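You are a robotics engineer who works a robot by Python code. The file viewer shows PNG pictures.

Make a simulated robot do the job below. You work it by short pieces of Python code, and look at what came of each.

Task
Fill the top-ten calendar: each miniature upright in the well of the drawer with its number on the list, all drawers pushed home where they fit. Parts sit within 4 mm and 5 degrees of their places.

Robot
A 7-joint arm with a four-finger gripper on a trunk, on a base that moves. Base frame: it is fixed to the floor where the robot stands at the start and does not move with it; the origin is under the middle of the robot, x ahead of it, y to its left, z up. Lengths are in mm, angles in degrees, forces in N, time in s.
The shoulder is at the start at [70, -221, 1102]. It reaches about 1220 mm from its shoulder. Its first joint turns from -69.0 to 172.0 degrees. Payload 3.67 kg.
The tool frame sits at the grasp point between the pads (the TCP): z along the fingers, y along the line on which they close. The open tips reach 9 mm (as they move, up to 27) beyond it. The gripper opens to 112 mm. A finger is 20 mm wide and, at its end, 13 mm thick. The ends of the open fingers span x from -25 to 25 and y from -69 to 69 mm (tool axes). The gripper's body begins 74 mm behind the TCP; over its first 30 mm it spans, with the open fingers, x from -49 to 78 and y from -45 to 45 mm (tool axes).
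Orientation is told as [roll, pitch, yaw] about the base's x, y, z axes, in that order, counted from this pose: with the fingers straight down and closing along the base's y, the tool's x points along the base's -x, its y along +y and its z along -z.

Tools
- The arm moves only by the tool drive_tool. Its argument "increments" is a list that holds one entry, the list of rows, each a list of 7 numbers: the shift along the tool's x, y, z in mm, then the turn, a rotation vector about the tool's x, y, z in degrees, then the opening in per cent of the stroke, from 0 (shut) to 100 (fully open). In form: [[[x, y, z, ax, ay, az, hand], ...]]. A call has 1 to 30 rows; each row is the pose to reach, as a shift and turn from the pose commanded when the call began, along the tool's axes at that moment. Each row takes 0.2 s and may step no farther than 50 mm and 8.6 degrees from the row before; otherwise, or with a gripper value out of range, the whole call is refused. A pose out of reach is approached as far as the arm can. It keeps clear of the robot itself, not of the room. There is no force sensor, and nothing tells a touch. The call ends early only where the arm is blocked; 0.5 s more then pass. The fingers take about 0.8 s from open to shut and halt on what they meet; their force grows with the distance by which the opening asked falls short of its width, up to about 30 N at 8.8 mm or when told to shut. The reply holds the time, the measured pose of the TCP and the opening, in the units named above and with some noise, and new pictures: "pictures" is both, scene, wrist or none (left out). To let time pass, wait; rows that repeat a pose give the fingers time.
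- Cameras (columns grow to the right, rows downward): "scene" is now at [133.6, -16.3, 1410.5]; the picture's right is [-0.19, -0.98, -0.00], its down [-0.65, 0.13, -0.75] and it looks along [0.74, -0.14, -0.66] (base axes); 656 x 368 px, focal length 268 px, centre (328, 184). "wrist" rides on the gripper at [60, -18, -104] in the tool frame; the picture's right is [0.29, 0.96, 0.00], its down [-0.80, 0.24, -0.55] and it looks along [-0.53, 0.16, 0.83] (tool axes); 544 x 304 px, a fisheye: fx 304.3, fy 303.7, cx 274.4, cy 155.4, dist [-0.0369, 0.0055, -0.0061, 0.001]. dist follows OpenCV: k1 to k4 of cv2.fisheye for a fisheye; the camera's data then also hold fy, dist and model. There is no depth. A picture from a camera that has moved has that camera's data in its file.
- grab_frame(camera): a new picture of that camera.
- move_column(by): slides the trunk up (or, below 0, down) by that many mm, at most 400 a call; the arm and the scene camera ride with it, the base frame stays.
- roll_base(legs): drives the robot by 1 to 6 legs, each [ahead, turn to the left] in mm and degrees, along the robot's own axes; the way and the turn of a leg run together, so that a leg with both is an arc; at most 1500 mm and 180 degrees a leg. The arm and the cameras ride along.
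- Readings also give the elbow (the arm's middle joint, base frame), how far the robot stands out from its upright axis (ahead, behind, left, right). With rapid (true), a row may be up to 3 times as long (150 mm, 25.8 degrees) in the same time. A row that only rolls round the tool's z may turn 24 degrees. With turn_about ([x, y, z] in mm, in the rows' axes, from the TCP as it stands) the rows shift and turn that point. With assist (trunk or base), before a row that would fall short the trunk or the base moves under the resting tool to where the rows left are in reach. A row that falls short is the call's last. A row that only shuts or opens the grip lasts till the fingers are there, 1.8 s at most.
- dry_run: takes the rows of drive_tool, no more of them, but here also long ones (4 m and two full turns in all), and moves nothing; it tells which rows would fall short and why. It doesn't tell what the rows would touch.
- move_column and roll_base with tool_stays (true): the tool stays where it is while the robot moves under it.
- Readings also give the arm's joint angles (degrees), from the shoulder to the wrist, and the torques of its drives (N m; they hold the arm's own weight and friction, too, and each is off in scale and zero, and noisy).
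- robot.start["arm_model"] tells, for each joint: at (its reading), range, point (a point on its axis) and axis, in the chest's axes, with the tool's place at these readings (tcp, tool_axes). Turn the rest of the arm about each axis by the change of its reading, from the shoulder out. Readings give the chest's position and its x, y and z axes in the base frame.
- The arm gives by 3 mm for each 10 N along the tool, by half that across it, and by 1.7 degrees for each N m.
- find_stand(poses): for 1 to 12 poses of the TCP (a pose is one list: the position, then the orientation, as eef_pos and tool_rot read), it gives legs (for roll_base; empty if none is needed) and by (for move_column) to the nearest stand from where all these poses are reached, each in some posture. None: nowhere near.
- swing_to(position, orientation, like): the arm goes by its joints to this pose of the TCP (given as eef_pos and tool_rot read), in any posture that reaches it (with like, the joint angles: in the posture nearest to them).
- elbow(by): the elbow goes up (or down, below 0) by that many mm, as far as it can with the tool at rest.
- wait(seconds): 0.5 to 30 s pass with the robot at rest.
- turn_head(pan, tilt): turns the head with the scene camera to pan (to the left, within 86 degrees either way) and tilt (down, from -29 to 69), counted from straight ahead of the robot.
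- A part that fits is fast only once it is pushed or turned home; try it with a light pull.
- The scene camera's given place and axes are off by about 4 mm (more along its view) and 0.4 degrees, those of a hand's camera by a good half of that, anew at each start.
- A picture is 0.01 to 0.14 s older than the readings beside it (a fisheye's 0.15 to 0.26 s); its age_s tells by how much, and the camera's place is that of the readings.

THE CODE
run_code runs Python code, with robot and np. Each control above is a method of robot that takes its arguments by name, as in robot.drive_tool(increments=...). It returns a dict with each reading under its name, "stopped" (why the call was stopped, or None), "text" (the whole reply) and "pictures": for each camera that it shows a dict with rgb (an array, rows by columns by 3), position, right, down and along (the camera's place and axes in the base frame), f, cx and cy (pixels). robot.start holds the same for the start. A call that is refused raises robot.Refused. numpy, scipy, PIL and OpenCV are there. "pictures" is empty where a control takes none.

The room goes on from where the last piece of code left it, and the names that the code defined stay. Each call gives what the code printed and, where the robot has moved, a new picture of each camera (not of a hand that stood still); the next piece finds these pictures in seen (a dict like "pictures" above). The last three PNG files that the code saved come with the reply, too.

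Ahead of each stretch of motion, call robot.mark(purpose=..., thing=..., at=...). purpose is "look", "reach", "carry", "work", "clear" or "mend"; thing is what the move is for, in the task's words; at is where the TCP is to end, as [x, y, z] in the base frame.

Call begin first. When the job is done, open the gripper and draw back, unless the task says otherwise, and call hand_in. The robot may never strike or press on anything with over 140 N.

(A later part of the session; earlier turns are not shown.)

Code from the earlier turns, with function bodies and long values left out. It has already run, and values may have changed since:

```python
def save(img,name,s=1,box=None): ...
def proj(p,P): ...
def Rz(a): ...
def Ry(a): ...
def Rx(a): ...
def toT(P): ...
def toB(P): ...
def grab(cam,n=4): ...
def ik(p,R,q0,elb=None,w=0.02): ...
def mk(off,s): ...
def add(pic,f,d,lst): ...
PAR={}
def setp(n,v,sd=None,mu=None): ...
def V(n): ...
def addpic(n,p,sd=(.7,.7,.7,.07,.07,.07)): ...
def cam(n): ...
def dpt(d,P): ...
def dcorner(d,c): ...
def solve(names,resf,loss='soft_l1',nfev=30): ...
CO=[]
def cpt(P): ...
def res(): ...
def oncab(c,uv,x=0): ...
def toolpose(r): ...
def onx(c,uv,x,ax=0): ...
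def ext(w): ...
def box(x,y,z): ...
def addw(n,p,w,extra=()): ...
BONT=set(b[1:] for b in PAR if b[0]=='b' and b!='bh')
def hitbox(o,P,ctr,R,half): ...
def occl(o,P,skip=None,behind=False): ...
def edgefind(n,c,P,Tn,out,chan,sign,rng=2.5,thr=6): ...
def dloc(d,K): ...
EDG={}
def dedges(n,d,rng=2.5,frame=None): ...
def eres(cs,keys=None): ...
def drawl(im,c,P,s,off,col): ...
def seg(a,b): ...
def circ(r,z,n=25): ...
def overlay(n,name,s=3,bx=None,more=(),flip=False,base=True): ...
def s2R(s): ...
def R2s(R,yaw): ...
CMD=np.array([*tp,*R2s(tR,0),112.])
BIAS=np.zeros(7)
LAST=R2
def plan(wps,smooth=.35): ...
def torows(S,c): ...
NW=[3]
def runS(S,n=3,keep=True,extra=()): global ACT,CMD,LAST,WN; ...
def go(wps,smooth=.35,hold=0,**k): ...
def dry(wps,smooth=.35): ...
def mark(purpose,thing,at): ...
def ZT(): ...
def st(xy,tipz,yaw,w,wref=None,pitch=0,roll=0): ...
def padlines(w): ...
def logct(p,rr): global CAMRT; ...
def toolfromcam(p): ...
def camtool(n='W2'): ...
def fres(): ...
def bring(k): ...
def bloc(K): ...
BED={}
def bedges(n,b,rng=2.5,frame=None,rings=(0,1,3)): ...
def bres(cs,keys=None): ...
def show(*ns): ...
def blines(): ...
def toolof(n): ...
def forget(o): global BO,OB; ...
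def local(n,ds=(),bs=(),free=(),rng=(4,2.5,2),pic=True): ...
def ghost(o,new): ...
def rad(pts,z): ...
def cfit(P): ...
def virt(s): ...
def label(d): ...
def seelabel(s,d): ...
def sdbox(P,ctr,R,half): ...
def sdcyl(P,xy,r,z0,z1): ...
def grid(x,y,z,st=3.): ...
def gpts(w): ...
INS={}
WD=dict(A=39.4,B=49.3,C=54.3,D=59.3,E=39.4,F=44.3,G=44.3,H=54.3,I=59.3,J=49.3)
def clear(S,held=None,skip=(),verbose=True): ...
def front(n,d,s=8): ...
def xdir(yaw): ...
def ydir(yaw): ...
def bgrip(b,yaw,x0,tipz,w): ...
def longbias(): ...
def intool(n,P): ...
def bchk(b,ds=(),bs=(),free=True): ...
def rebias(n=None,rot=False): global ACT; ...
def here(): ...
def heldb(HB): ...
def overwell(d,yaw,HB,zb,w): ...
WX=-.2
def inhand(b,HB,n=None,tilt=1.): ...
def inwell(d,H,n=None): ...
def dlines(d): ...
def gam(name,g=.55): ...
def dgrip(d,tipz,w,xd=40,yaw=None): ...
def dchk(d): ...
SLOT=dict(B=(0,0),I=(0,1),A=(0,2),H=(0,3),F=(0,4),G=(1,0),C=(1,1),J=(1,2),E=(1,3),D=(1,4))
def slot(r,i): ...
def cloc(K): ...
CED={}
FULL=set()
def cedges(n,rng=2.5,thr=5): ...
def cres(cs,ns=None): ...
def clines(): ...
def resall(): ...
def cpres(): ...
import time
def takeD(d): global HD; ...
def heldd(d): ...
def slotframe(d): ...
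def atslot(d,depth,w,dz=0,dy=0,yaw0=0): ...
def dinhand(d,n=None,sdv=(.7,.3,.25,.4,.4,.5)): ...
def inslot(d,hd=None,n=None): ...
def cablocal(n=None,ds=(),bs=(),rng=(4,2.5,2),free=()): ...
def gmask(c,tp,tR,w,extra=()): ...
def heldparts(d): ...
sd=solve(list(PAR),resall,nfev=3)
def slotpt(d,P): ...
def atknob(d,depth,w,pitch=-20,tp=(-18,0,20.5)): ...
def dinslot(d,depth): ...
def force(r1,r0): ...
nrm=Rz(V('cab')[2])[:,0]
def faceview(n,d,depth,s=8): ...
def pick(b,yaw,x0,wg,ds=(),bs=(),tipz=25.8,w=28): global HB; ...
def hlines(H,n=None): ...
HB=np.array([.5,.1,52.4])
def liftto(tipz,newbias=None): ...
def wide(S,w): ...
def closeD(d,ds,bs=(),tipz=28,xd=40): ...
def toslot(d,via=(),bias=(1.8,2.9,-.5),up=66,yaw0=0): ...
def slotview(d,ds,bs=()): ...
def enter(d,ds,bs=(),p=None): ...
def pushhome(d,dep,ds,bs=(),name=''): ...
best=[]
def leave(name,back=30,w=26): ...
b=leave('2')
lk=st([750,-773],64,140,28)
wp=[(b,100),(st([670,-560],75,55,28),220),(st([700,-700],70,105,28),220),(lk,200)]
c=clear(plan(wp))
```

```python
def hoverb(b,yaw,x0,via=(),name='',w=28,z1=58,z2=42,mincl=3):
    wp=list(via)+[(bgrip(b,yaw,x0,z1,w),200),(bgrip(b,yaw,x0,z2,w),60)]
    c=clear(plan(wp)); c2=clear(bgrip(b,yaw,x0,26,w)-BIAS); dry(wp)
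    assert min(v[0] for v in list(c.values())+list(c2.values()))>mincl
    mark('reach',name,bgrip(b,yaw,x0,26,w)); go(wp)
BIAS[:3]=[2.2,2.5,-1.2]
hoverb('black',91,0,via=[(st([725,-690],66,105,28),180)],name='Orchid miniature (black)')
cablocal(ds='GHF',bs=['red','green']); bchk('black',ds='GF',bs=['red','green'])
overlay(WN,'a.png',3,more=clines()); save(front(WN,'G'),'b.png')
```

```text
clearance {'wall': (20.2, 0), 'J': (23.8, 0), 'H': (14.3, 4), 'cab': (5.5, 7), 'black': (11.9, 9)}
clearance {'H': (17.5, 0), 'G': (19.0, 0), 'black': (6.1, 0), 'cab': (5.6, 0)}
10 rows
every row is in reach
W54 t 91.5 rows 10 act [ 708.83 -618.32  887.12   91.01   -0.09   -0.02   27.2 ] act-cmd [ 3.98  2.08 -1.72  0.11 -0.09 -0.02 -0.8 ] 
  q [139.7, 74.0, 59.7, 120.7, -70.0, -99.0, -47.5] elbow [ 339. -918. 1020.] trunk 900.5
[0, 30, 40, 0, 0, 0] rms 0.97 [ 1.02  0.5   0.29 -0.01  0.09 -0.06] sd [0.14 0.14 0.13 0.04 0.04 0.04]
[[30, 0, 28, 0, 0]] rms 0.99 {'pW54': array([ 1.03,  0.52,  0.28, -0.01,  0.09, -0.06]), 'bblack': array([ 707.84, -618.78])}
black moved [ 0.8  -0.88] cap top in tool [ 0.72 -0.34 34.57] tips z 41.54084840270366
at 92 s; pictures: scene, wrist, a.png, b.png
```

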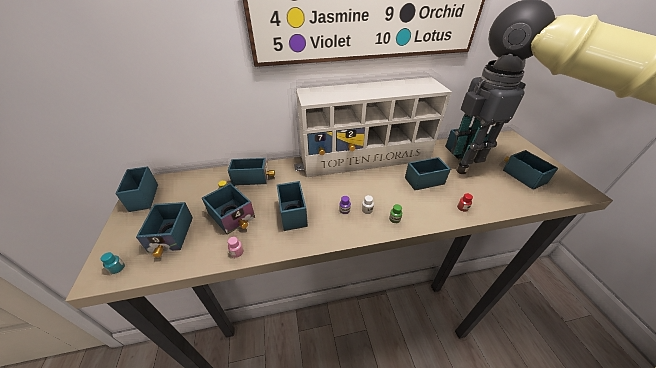

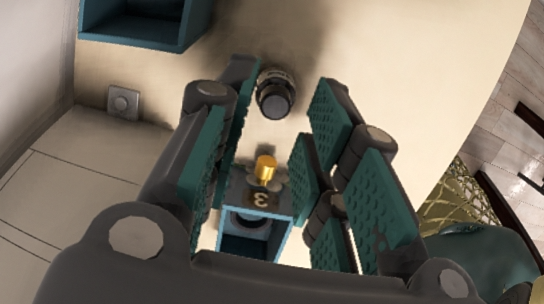

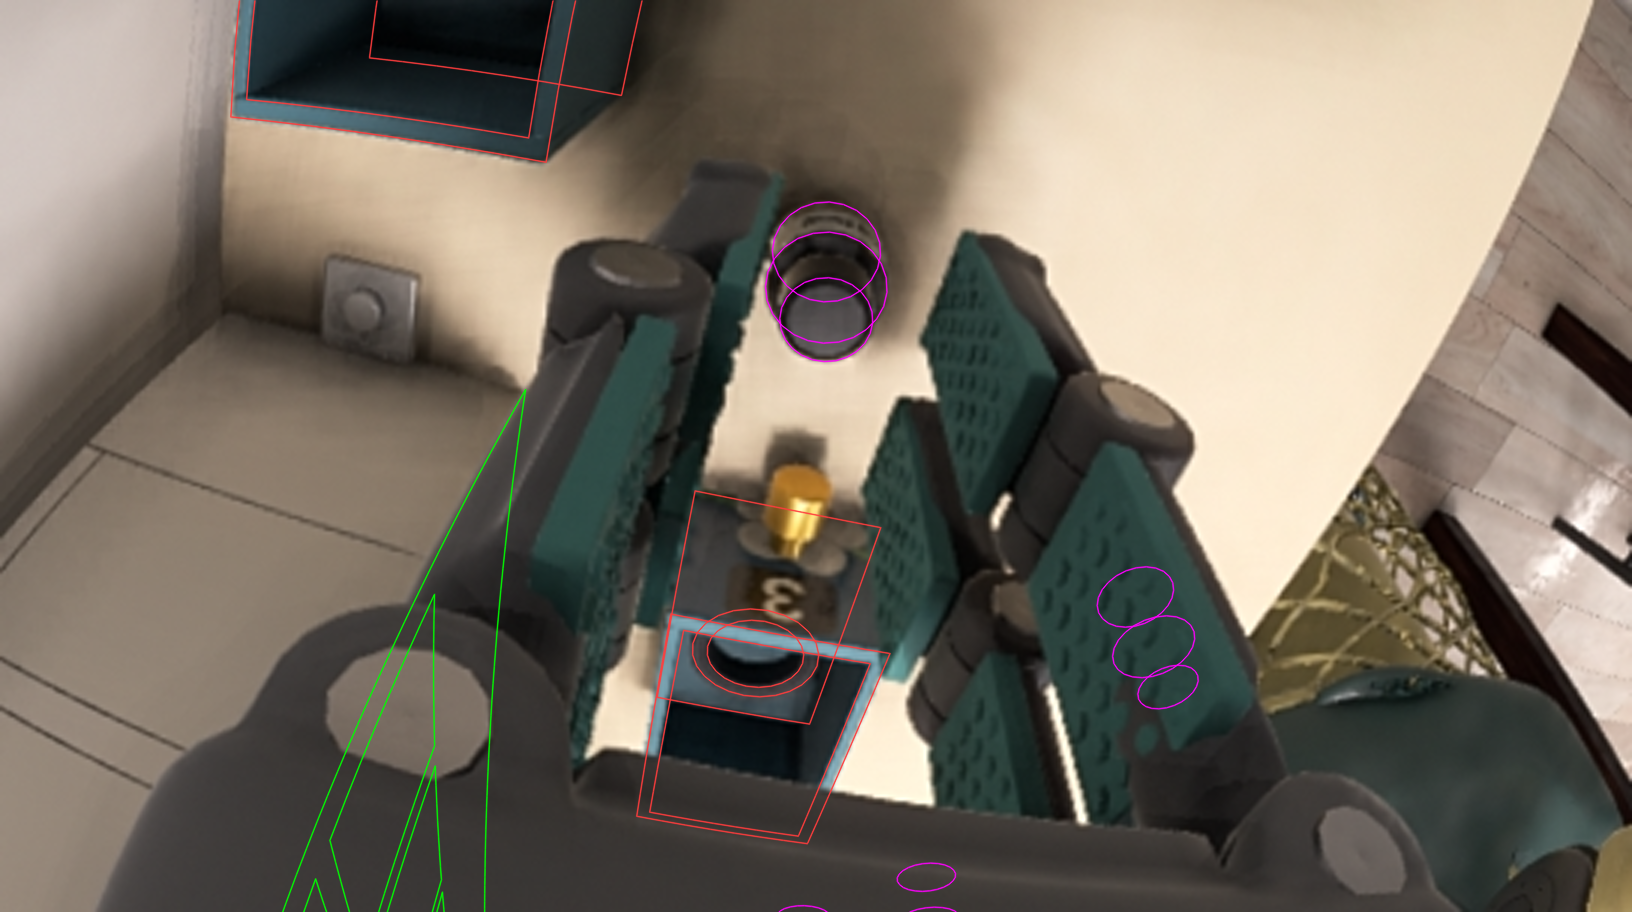

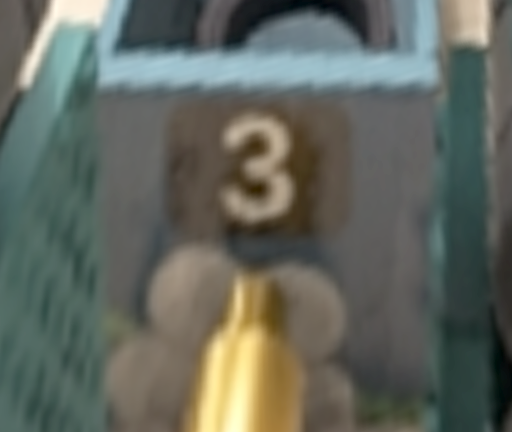

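```python
def pick(b,yaw,x0,wg,ds=(),bs=(),tipz=25.8,w=28):
    global HB
    rebias(); g=bgrip(b,yaw,x0,tipz,w); go([(g,45)],smooth=.25)
    k=bedges(WN,b,3); bchk(b,ds=ds,bs=bs); p=intool(WN,[*V('b'+b),ZT()+V('bh')[0]]); k=bedges(WN,b,1.2)
    overlay(WN,'b.png',3)
    if k<12 or abs(p[0]-x0)>2.5 or abs(p[1])>2.8 or not 16.5<p[2]<22: raise RuntimeError('not as expected %d'%k)
    rebias(); a=here()
    if x0 and abs(p[0]-x0)>.8: a[:2]+=(p[0]-x0)*xdir(yaw)
    a[6]=wg; runS(np.array([a,a])-BIAS)
    local(WN,ds=ds,bs=bs,rng=(4,2.5,2))
    HB=intool(WN,[*V('b'+b),ZT()]); HB[1]=0; HB[2]=(HB[2]+p[2]+V('bh')[0])/2
    ghost(b,b+'0'+str(NW[0])); BONT.discard(b)
    if x0: HB[:2]=inhand(b,HB)[0][:2]+[0,.15]
    else: HB[:2]=[.5,.1]
    overlay(WN,'a.png',9,(220,30,360,170),more=hlines(HB),base=False); gam('a.png',.6); print('HB',HB)
    if abs(LAST['gripper_width']-(15.9 if x0 else 11.8))>1.2: raise RuntimeError('width')
def towell(d,yaw,via=(),name='',bias=(1.3,2.8,-.8),tipz=82,zh=None):
    h=V('s'+d)[1]; rebias(); a=liftto(tipz,bias); w=CMD[6]; zh=h-23 if zh is None else zh
    wp=[(a,150)]+list(via)+[(overwell(d,yaw,HB,h+12,w),220),(overwell(d,yaw,HB,zh,w),60)]
    wr=LAST['gripper_width']; c=clear(wide(plan(wp),wr),heldb(HB)); c2=clear(overwell(d,yaw,HB,3,wr+4)-BIAS); dry(wp)
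    assert min(v[0] for v in c.values())>2
    mark('carry',name,overwell(d,yaw,HB,3,w)); go(wp,extra=[heldb(HB)])
def wellview(d,ds,bs=(),free=True):
    local(WN,ds=d+ds,bs=bs,free=['d'+d] if free else [],rng=(5,3,2)); p=inwell(d,HB)
    overlay(WN,'a.png',6,(160,0,410,220),more=hlines(HB)); gam('a.png',.55); return p
pick('black',91,0,3,ds='GH')
yawC=V('dC')[2]-180
towell('C',yawC,name='Orchid miniature (black) to the well of drawer 9',zh=17)
wellview('C','ADE',['teal','pink'])
```

```text
bias [ 2.65  2.28 -1.66  0.21 -0.09  0.01]
W55 t 92.8 rows 4 act [ 707.32 -618.89  871.09   91.1     0.02   -0.09   27.2 ] act-cmd [ 2.13  2.18 -2.01  0.2   0.02 -0.09 -0.8 ] 
  q [139.0, 74.4, 58.9, 121.4, -71.1, -97.8, -47.5] elbow [ 340. -920. 1018.] trunk 900.5
[[19, 44, 30]] rms 0.91 {'pW55': array([-0.55,  0.02,  0.02, -0.01,  0.03, -0.01]), 'bblack': array([ 707.9 , -618.82])}
black moved [ 0.05 -0.04] cap top in tool [ 0.13 -0.09 18.49] tips z 25.45462187943076
bias [ 2.59  2.38 -2.    0.23  0.01 -0.07]
W56 t 93.5 rows 2 act [ 706.39 -618.49  872.34   91.1    -0.1     0.     12.1 ] act-cmd [ 1.19  2.57 -0.76  0.2  -0.1   0.    9.1 ] 
  q [139.0, 74.5, 58.9, 121.5, -71.1, -97.8, -47.5] elbow [ 338. -923. 1016.] trunk 900.5
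[[6, 43]] rms 0.95 {'pW56': array([-1.11, -0.93,  1.18,  0.05,  0.01, -0.03])}
HB [ 0.5   0.1  51.71]
bias [ 2.3   2.71 -2.31  0.23 -0.05 -0.02]
clearance {'G': (15.6, 5), 'cab': (5.8, 1), 'table': (10.3, 0), 'F': (4.6, 11), 'D': (12.6, 14), 'C': (5.2, 20)}
clearance {'C': (2.5, 0)}
21 rows
every row is in reach
W57 t 98.1 rows 21 act [651.86  -0.1  890.01  -6.4    0.14  -0.26  12.1 ] act-cmd [ 1.22  3.72  1.27  0.01  0.14 -0.26  9.1 ] 
  q [145.1, 2.2, 63.6, 109.5, -36.9, -61.0, 83.7] elbow [ 536. -422. 1319.] trunk 901.0
[[26, 0, 82, 48, 45, 0]] rms 1.17 {'pW57': array([-1.03, -0.25,  0.08,  0.05,  0.03, -0.  ]), 'dC': array([651.05,  -0.75, 173.68])}
bottle bottom rel. well [ 0.11  0.4  18.81] yaw [-180.07    0.19   -0.25]
at 98 s; pictures: scene, wrist, b.png, a.png
```

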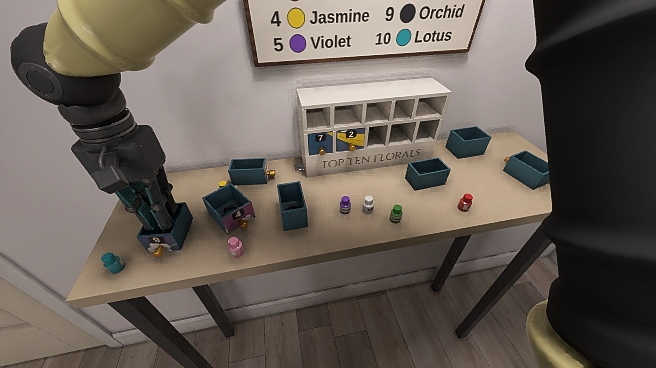

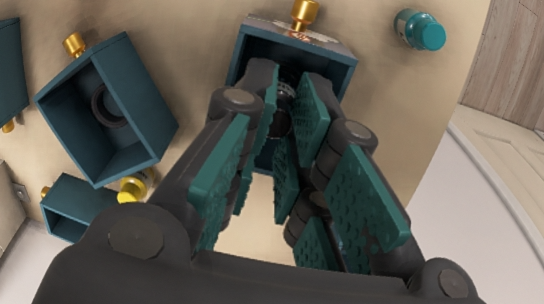

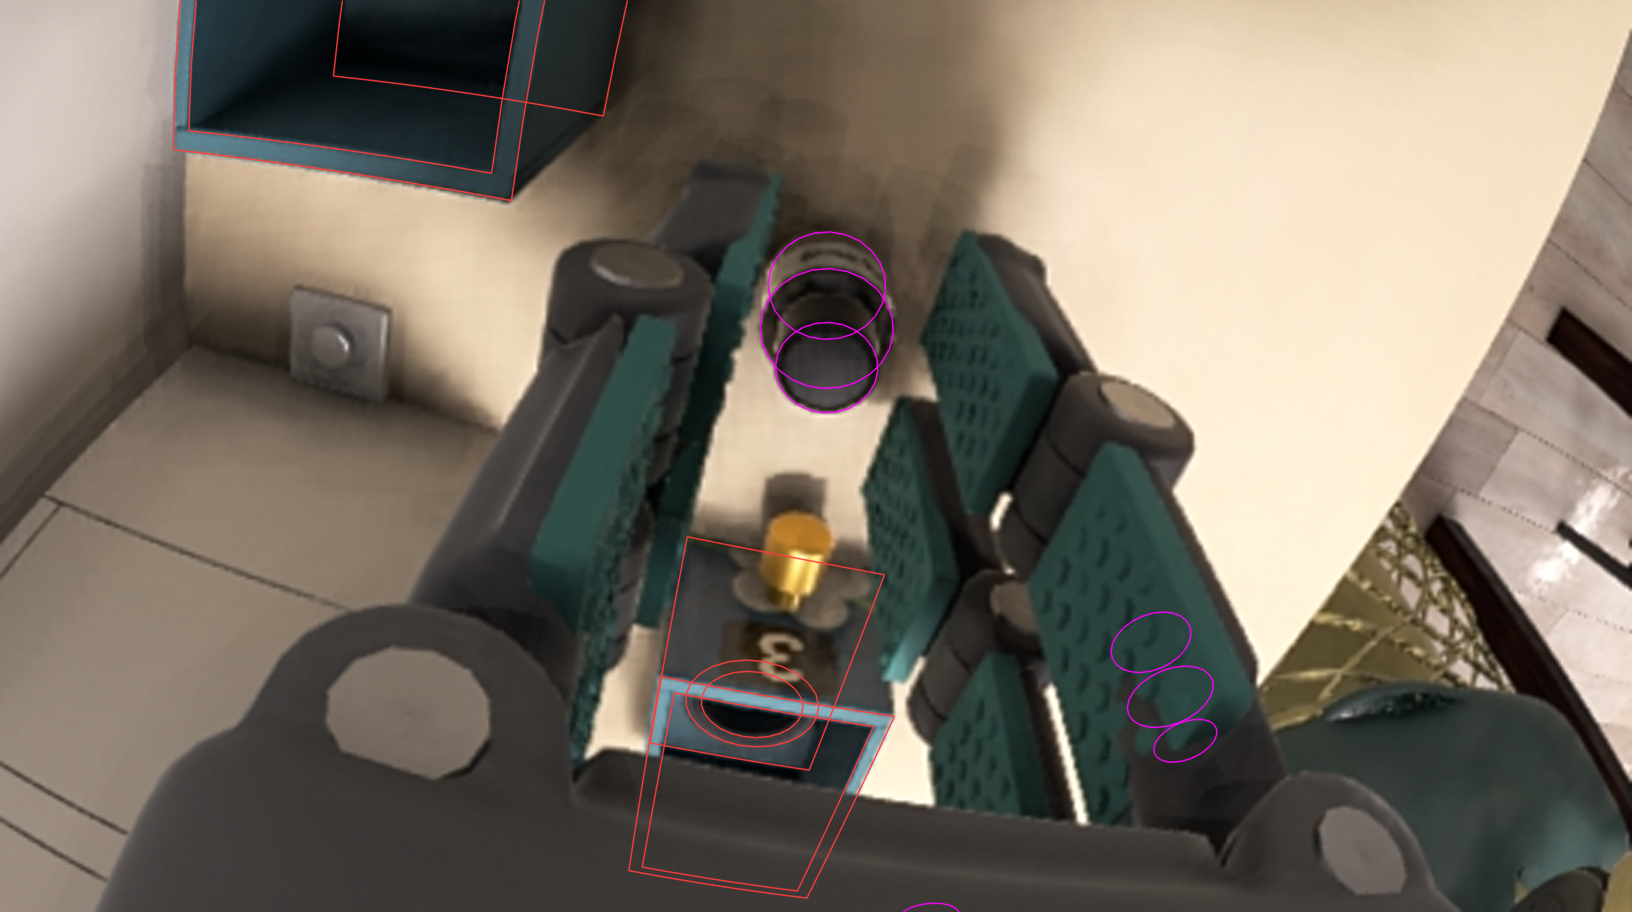

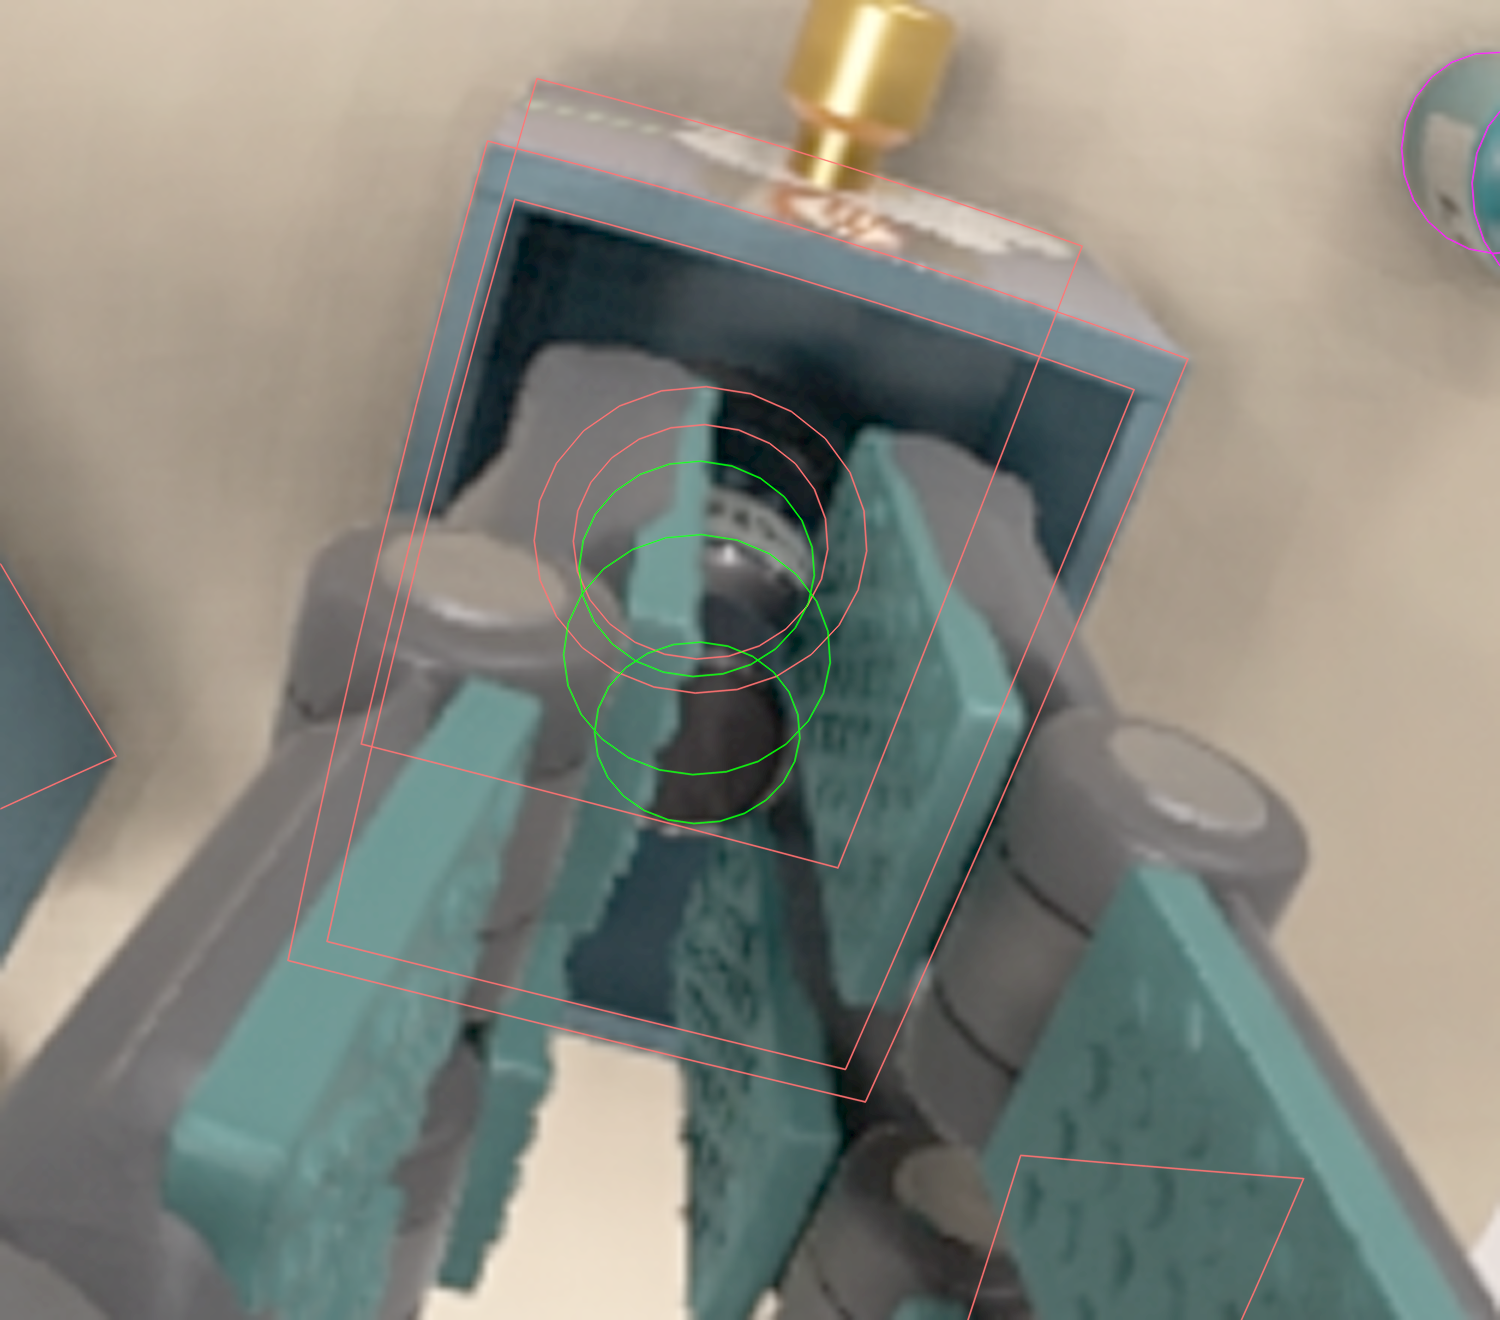

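```python
def seat(d,yaw,ds,bs=()):
    p=inwell(d,HB); w=CMD[6]
    for it in range(3):
        if np.hypot(*p[:2])<.85 and p[2]<21: break
        rebias(); t=overwell(d,yaw,HB,15.5,w); go([(t,15 if p[2]<21 else 40)],smooth=.2,extra=[heldb(HB)]); p=wellview(d,ds,bs)
    else: raise RuntimeError('not aligned')
    rebias(); r0=LAST; t=overwell(d,yaw,HB,2.8,w); h=here(); t[:2]=h[:2]+.6*(t[:2]-h[:2])
    go([(t,28)],smooth=.2,extra=[heldb(HB)]); ghost(d,d+'3'+str(NW[0])); p=wellview(d,ds,bs); F=force(LAST,r0); print('force',F)
    if p[2]>6.3: raise RuntimeError('not down')
def regrip(d,name,bname,wrel,ds,bs=(),yaw=None,extra=10.7,tipz=None,xd=40):
    rebias(); BIAS[2]=min(BIAS[2],.3); h=V('s'+d)[1]; a=here(); a[6]=wrel; b=a.copy(); b[2]=ZT()+h+9+ext(16)
    mark('clear',bname,b); runS(np.array([a,a])-BIAS,n=1)
    w=WD[d]+extra; tipz=tipz or h-22
    wp=[(b,80),(dgrip(d,h+10,w,xd,yaw),120),(dgrip(d,h+3,w,xd,yaw),60)]
    c=clear(plan(wp,.25)); c2=clear(dgrip(d,tipz,w,xd,yaw)-BIAS); assert min(v[0] for v in c2.values())>2.5
    mark('reach','drawer '+name,dgrip(d,tipz,w,xd,yaw)); go(wp,smooth=.25)
    ghost(d,d+'4'+str(NW[0])); local(WN,ds=d+ds,bs=bs,free=['d'+d],rng=(4,2.5,2)); dchk(d)
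    overlay(WN,'b.png',3,more=[dpt(d,l+[WX,0,3.3]) for l in blines()]); gam('b.png',.7)
seat('C',yawC,'ADE',['teal'])
regrip('C','9','Orchid miniature (black)',16.5,'ADE',['teal','pink'])
```

```text
bottle bottom rel. well [ 0.11  0.4  18.81] yaw [-180.07    0.19   -0.25]
bias [ 1.14  2.72  1.01  0.02  0.19 -0.25]
W58 t 99.2 rows 4 act [652.13  -0.58 874.29  -6.36  -0.02   0.09  12.1 ] act-cmd [ 1.52  3.14  1.56  0.05 -0.02  0.09  9.1 ] 
  q [144.7, 1.6, 62.7, 110.2, -37.5, -59.1, 83.9] elbow [ 540. -413. 1315.] trunk 901.0
[[27, 0, 82, 47, 46]] rms 0.71 {'pW58': array([-0.44,  0.17,  0.56,  0.03,  0.06, -0.01]), 'dC': array([651.33,  -0.94, 173.59])}
bottle bottom rel. well [-0.5  -0.47  2.94] yaw [-179.91    0.02    0.12]
force [ 1.1  0.8 -5.4]
bias [1.97 2.9  1.15 0.09 0.02 0.12]
W59 t 100.2 rows 2 act [652.18  -0.27 871.59  -6.37  -0.12   0.09  16.  ] act-cmd [ 1.58  3.44 -1.14  0.05 -0.12  0.09 -0.5 ] 
  q [144.7, 1.5, 62.6, 110.3, -37.6, -58.9, 84.0] elbow [ 538. -413. 1319.] trunk 900.9
clearance {'C': (2.6, 0), 'teal': (17.6, 5)}
clearance {'C': (5.4, 0), 'teal': (7.5, 0), 'table': (21.0, 0)}
W60 t 101.8 rows 6 act [610.34   4.17 888.49  -6.26  -0.28   0.2   64.4 ] act-cmd [ 0.73  3.55 -0.79  0.25 -0.28  0.2  -0.6 ] 
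  q [147.4, 1.8, 65.5, 113.3, -36.0, -58.8, 87.0] elbow [ 520. -415. 1330.] trunk 901.3
[[63, 13, 30, 25, 31, 42]] rms 0.83 {'pW60': array([-1.32,  0.36, -0.07,  0.03, -0.02,  0.04]), 'dC': array([651.4 ,  -0.65, 173.87])}
TCP in drawer [40.75  0.83 43.73] yaw [-0.17 -0.24  0.19]
at 102 s; pictures: scene, wrist, a.png, b.png
```

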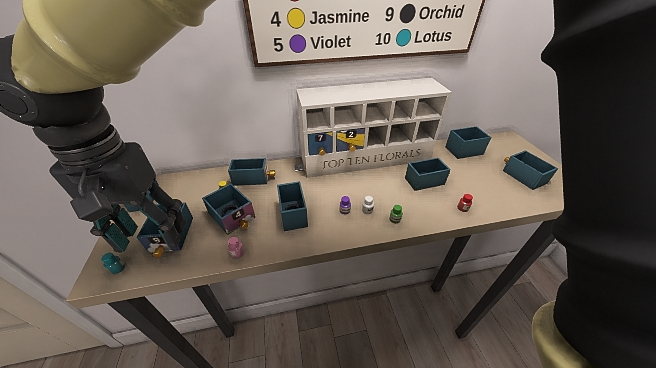

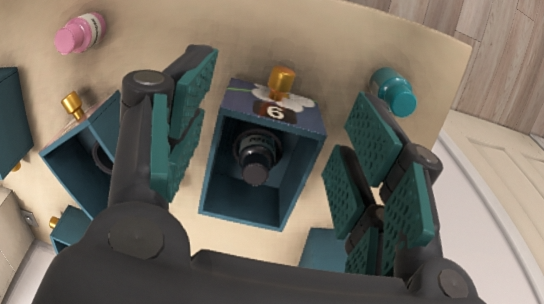

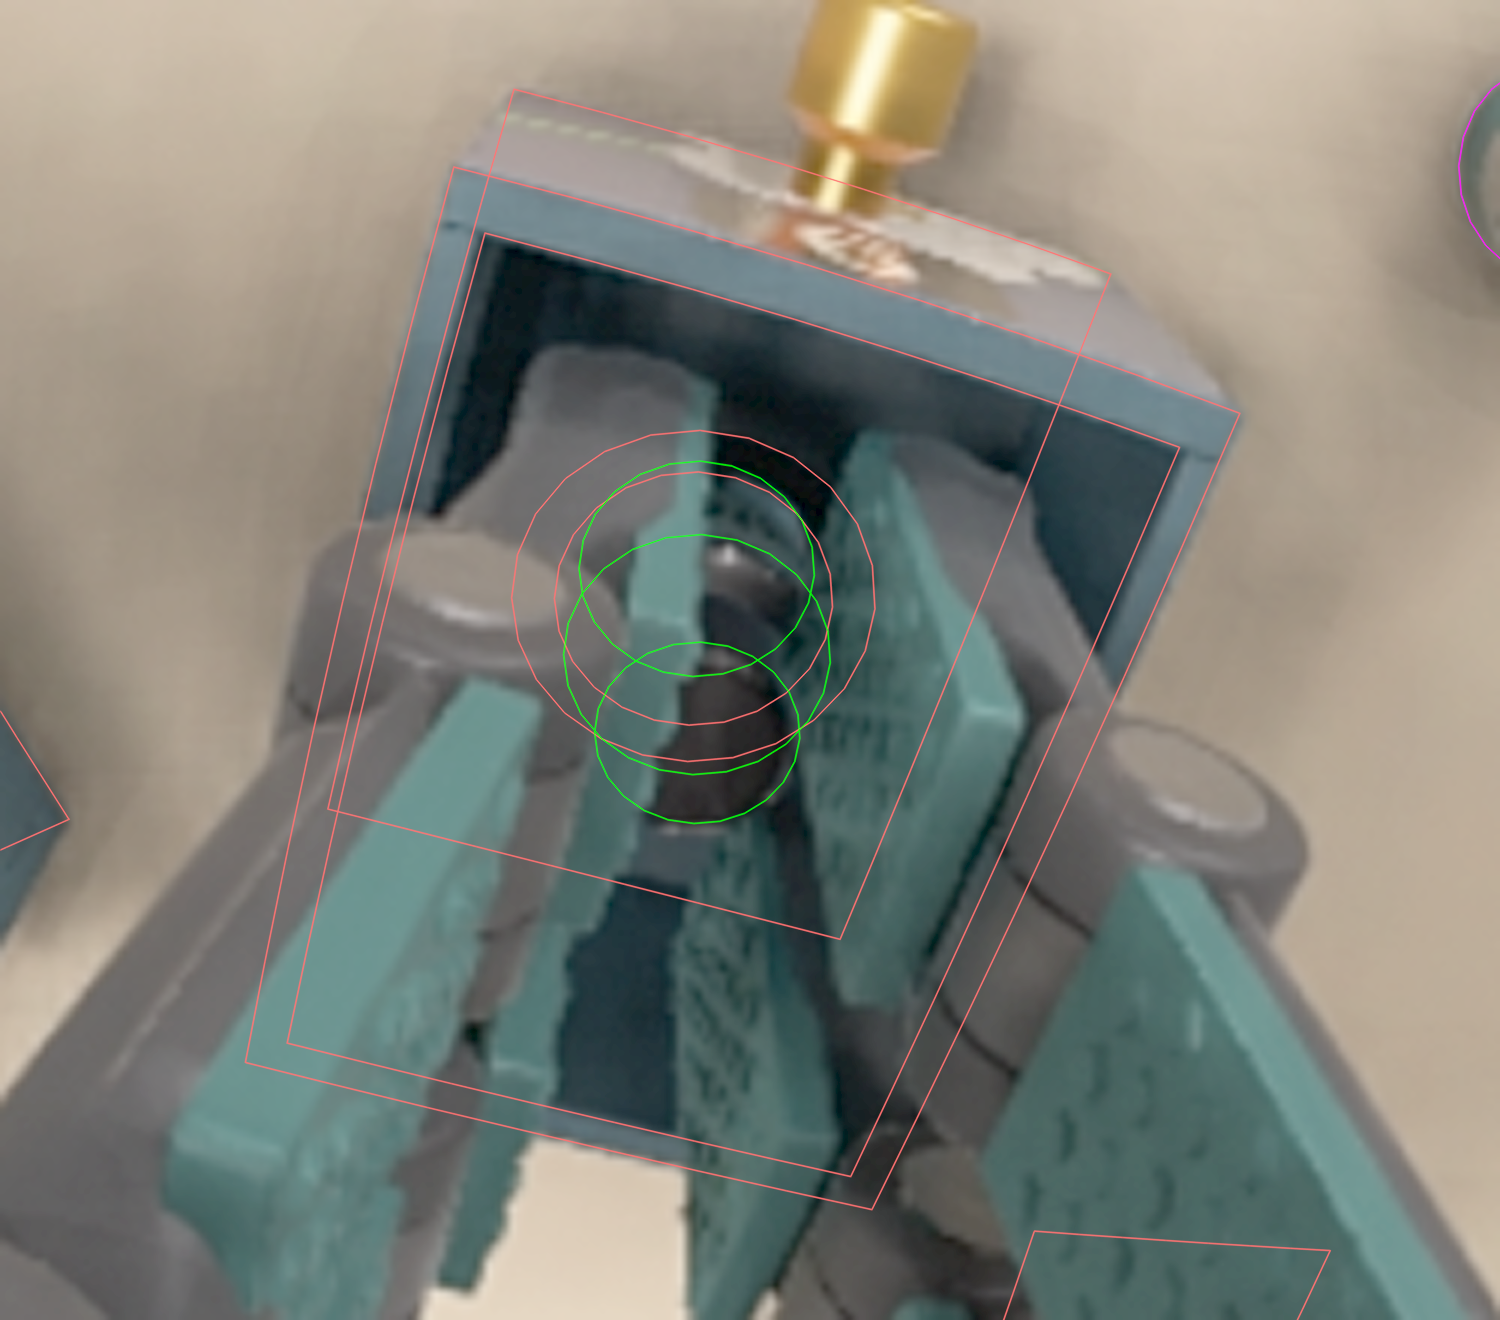

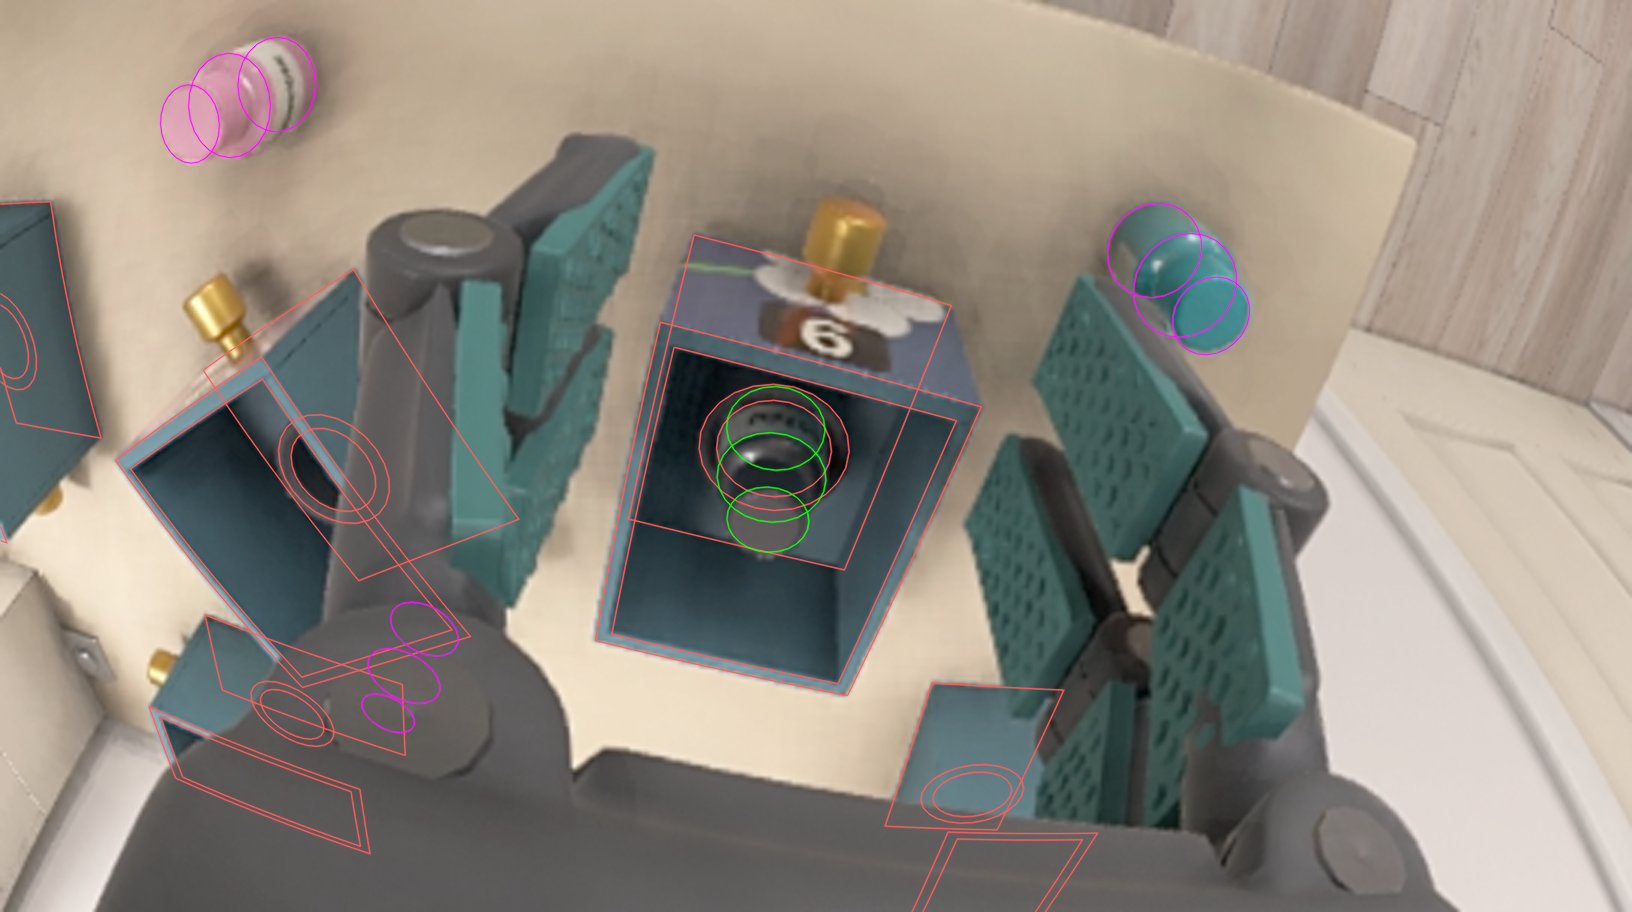

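```python
def blocks():
    B=[]
    for (n,d) in EDG: B.append((lambda cs,k=(n,d):((proj(cs[k[0]],dpt(k[1],dloc(k[1],EDG[k][0])))-EDG[k][1])*EDG[k][2]).sum(1)/.6,n,{'d'+d,'s'+d[0],'L','wall','zt'}))
    for (n,b) in BED: B.append((lambda cs,k=(n,b):((proj(cs[k[0]],bloc(BED[k][0])+[*V('b'+k[1]),ZT()])-BED[k][1])*BED[k][2]).sum(1)/.8,n,{'b'+b,'bs','bh','zt'}))
    for n in CED: B.append((lambda cs,n=n:cres(cs,[n])[0],n,{'cab','cs','cw','cz','zt'}))
    for p,c,uv in CO: B.append((lambda cs,p=p,c=c,uv=uv:(proj(cs[p],cpt(V('cs')*c*[1,-1,1]))-uv)/.8,p,{'cab','cs','zt'}))
    B.append((lambda cs:np.concatenate(fres()),'W2',{'camt','pad','mW'}))
    return B
def fullba(iters=2,fix=()):
    B=blocks(); used={'p'+b[1] for b in B}|set().union(*[b[2] for b in B])|{'mS','mW'}; names=[n for n in PAR if n in used and n not in fix]
    ix=np.cumsum([0]+[len(V(n)) for n in names])
    for it in range(iters):
        cs={n:cam(n) for n in {b[1] for b in B}}; E=[b[0](cs) for b in B]; o=np.cumsum([0]+[len(e) for e in E]); e=np.concatenate(E); J=np.zeros((len(e),ix[-1]),np.float32)
        for i,n in enumerate(names):
            if n in('mS','mW'): pn=[m for m in cs if m[0]==n[1]]
            elif n[0]=='p' and n[1:] in cs: pn=[n[1:]]
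            else: pn=[]
            bl=[k for k,b in enumerate(B) if b[1] in pn or n in b[2]]
            for j in range(len(V(n))):
                V(n)[j]+=.01; c2=dict(cs); c2.update({m:cam(m) for m in pn})
                for k in bl: J[o[k]:o[k+1],ix[i]+j]=(B[k][0](c2)-E[k])/.01
                V(n)[j]-=.01
        w=1/(1+(e/1.5)**2); x=np.concatenate([V(n) for n in names]); mu=np.concatenate([PAR[n][1] for n in names]); s=np.concatenate([PAR[n][2] for n in names])
        J=J.astype(float); A=J.T@(J*w[:,None])+np.diag(1/s**2); dx=-np.linalg.solve(A,J.T@(w*e)+(x-mu)/s**2); C=np.sqrt(np.diag(np.linalg.inv(A)))
        for i,n in enumerate(names): V(n)[:]+=dx[ix[i]:ix[i+1]]; sd[n]=C[ix[i]:ix[i+1]]
        print('rms',np.sqrt(np.mean(w*e*e)).round(3),len(e),'max step',np.abs(dx).max().round(2))
for k in [('W37','I0')]: EDG.pop(k,None)
t0=time.time(); fullba(3); print(time.time()-t0)
show('mS','mW','camt','zt','L','wall','bs','bh','cab','cs','cw','cz','sC','sD','sE','sF','sG','sH','sJ','sA','dC','dH','dJ','dG','dA')
overlay('W51','a.png',7,(0,60,230,304),more=clines(),base=False)
overlay('W47','b.png',4,(0,40,400,304),more=clines(),base=False)
```

```text
rms 0.524 17399 max step 1.09
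rms 0.417 17399 max step 0.09
rms 0.413 17399 max step 0.03
5.006595134735107
mS [-3.86 -1.14  1.29 -0.25 -0.36 -0.25] [0.59 0.86 0.53 0.07 0.05 0.04]
mW [ 0.18 -0.64  0.16 -0.19 -0.08 -0.07] [0.1  0.22 0.29 0.02 0.02 0.01]
camt [  60.2  -18.3 -102.8] [0.16 0.12 0.24]
zt [819.52] [0.35]
L [74.09] [0.04]
wall [3.05 3.82] [0.01 0.03]
bs [10.91 19.1   7.69] [0.02 0.12 0.03]
bh [33.28] [0.07]
cab [ 759.35 -264.09    0.32] [0.13 0.57 0.03]
cs [ 82.11 305.06 171.71] [1.54 1.09 0.09]
cw [ 7.13  7.75 -0.41] [0.57 0.03 0.05]
cz [ 58.54 112.21 119.15 164.98] [0.1  0.08 0.08 0.08]
sC [54.76 42.15] [0.05 0.07]
sD [59.8  42.13] [0.06 0.04]
sE [39.8  42.11] [0.05 0.04]
sF [44.85 50.3 ] [0.04 0.05]
sG [44.8  42.06] [0.05 0.06]
sH [54.63 50.34] [0.09 0.11]
sJ [49.64 42.34] [0.07 0.07]
sA [39.71 50.45] [0.08 0.07]
dC [651.12  -0.58 173.58] [0.18 0.17 0.18]
dH [ 782.98 -673.56  -87.16] [0.15 0.16 0.12]
dJ [ 660.4  -747.56   13.98] [0.16 0.16 0.07]
dG [ 693.22 -518.65  -85.7 ] [0.12 0.13 0.07]
dA [763.79  76.39   3.03] [0.16 0.16 0.1 ]
at 102 s; pictures: a.png, b.png
```

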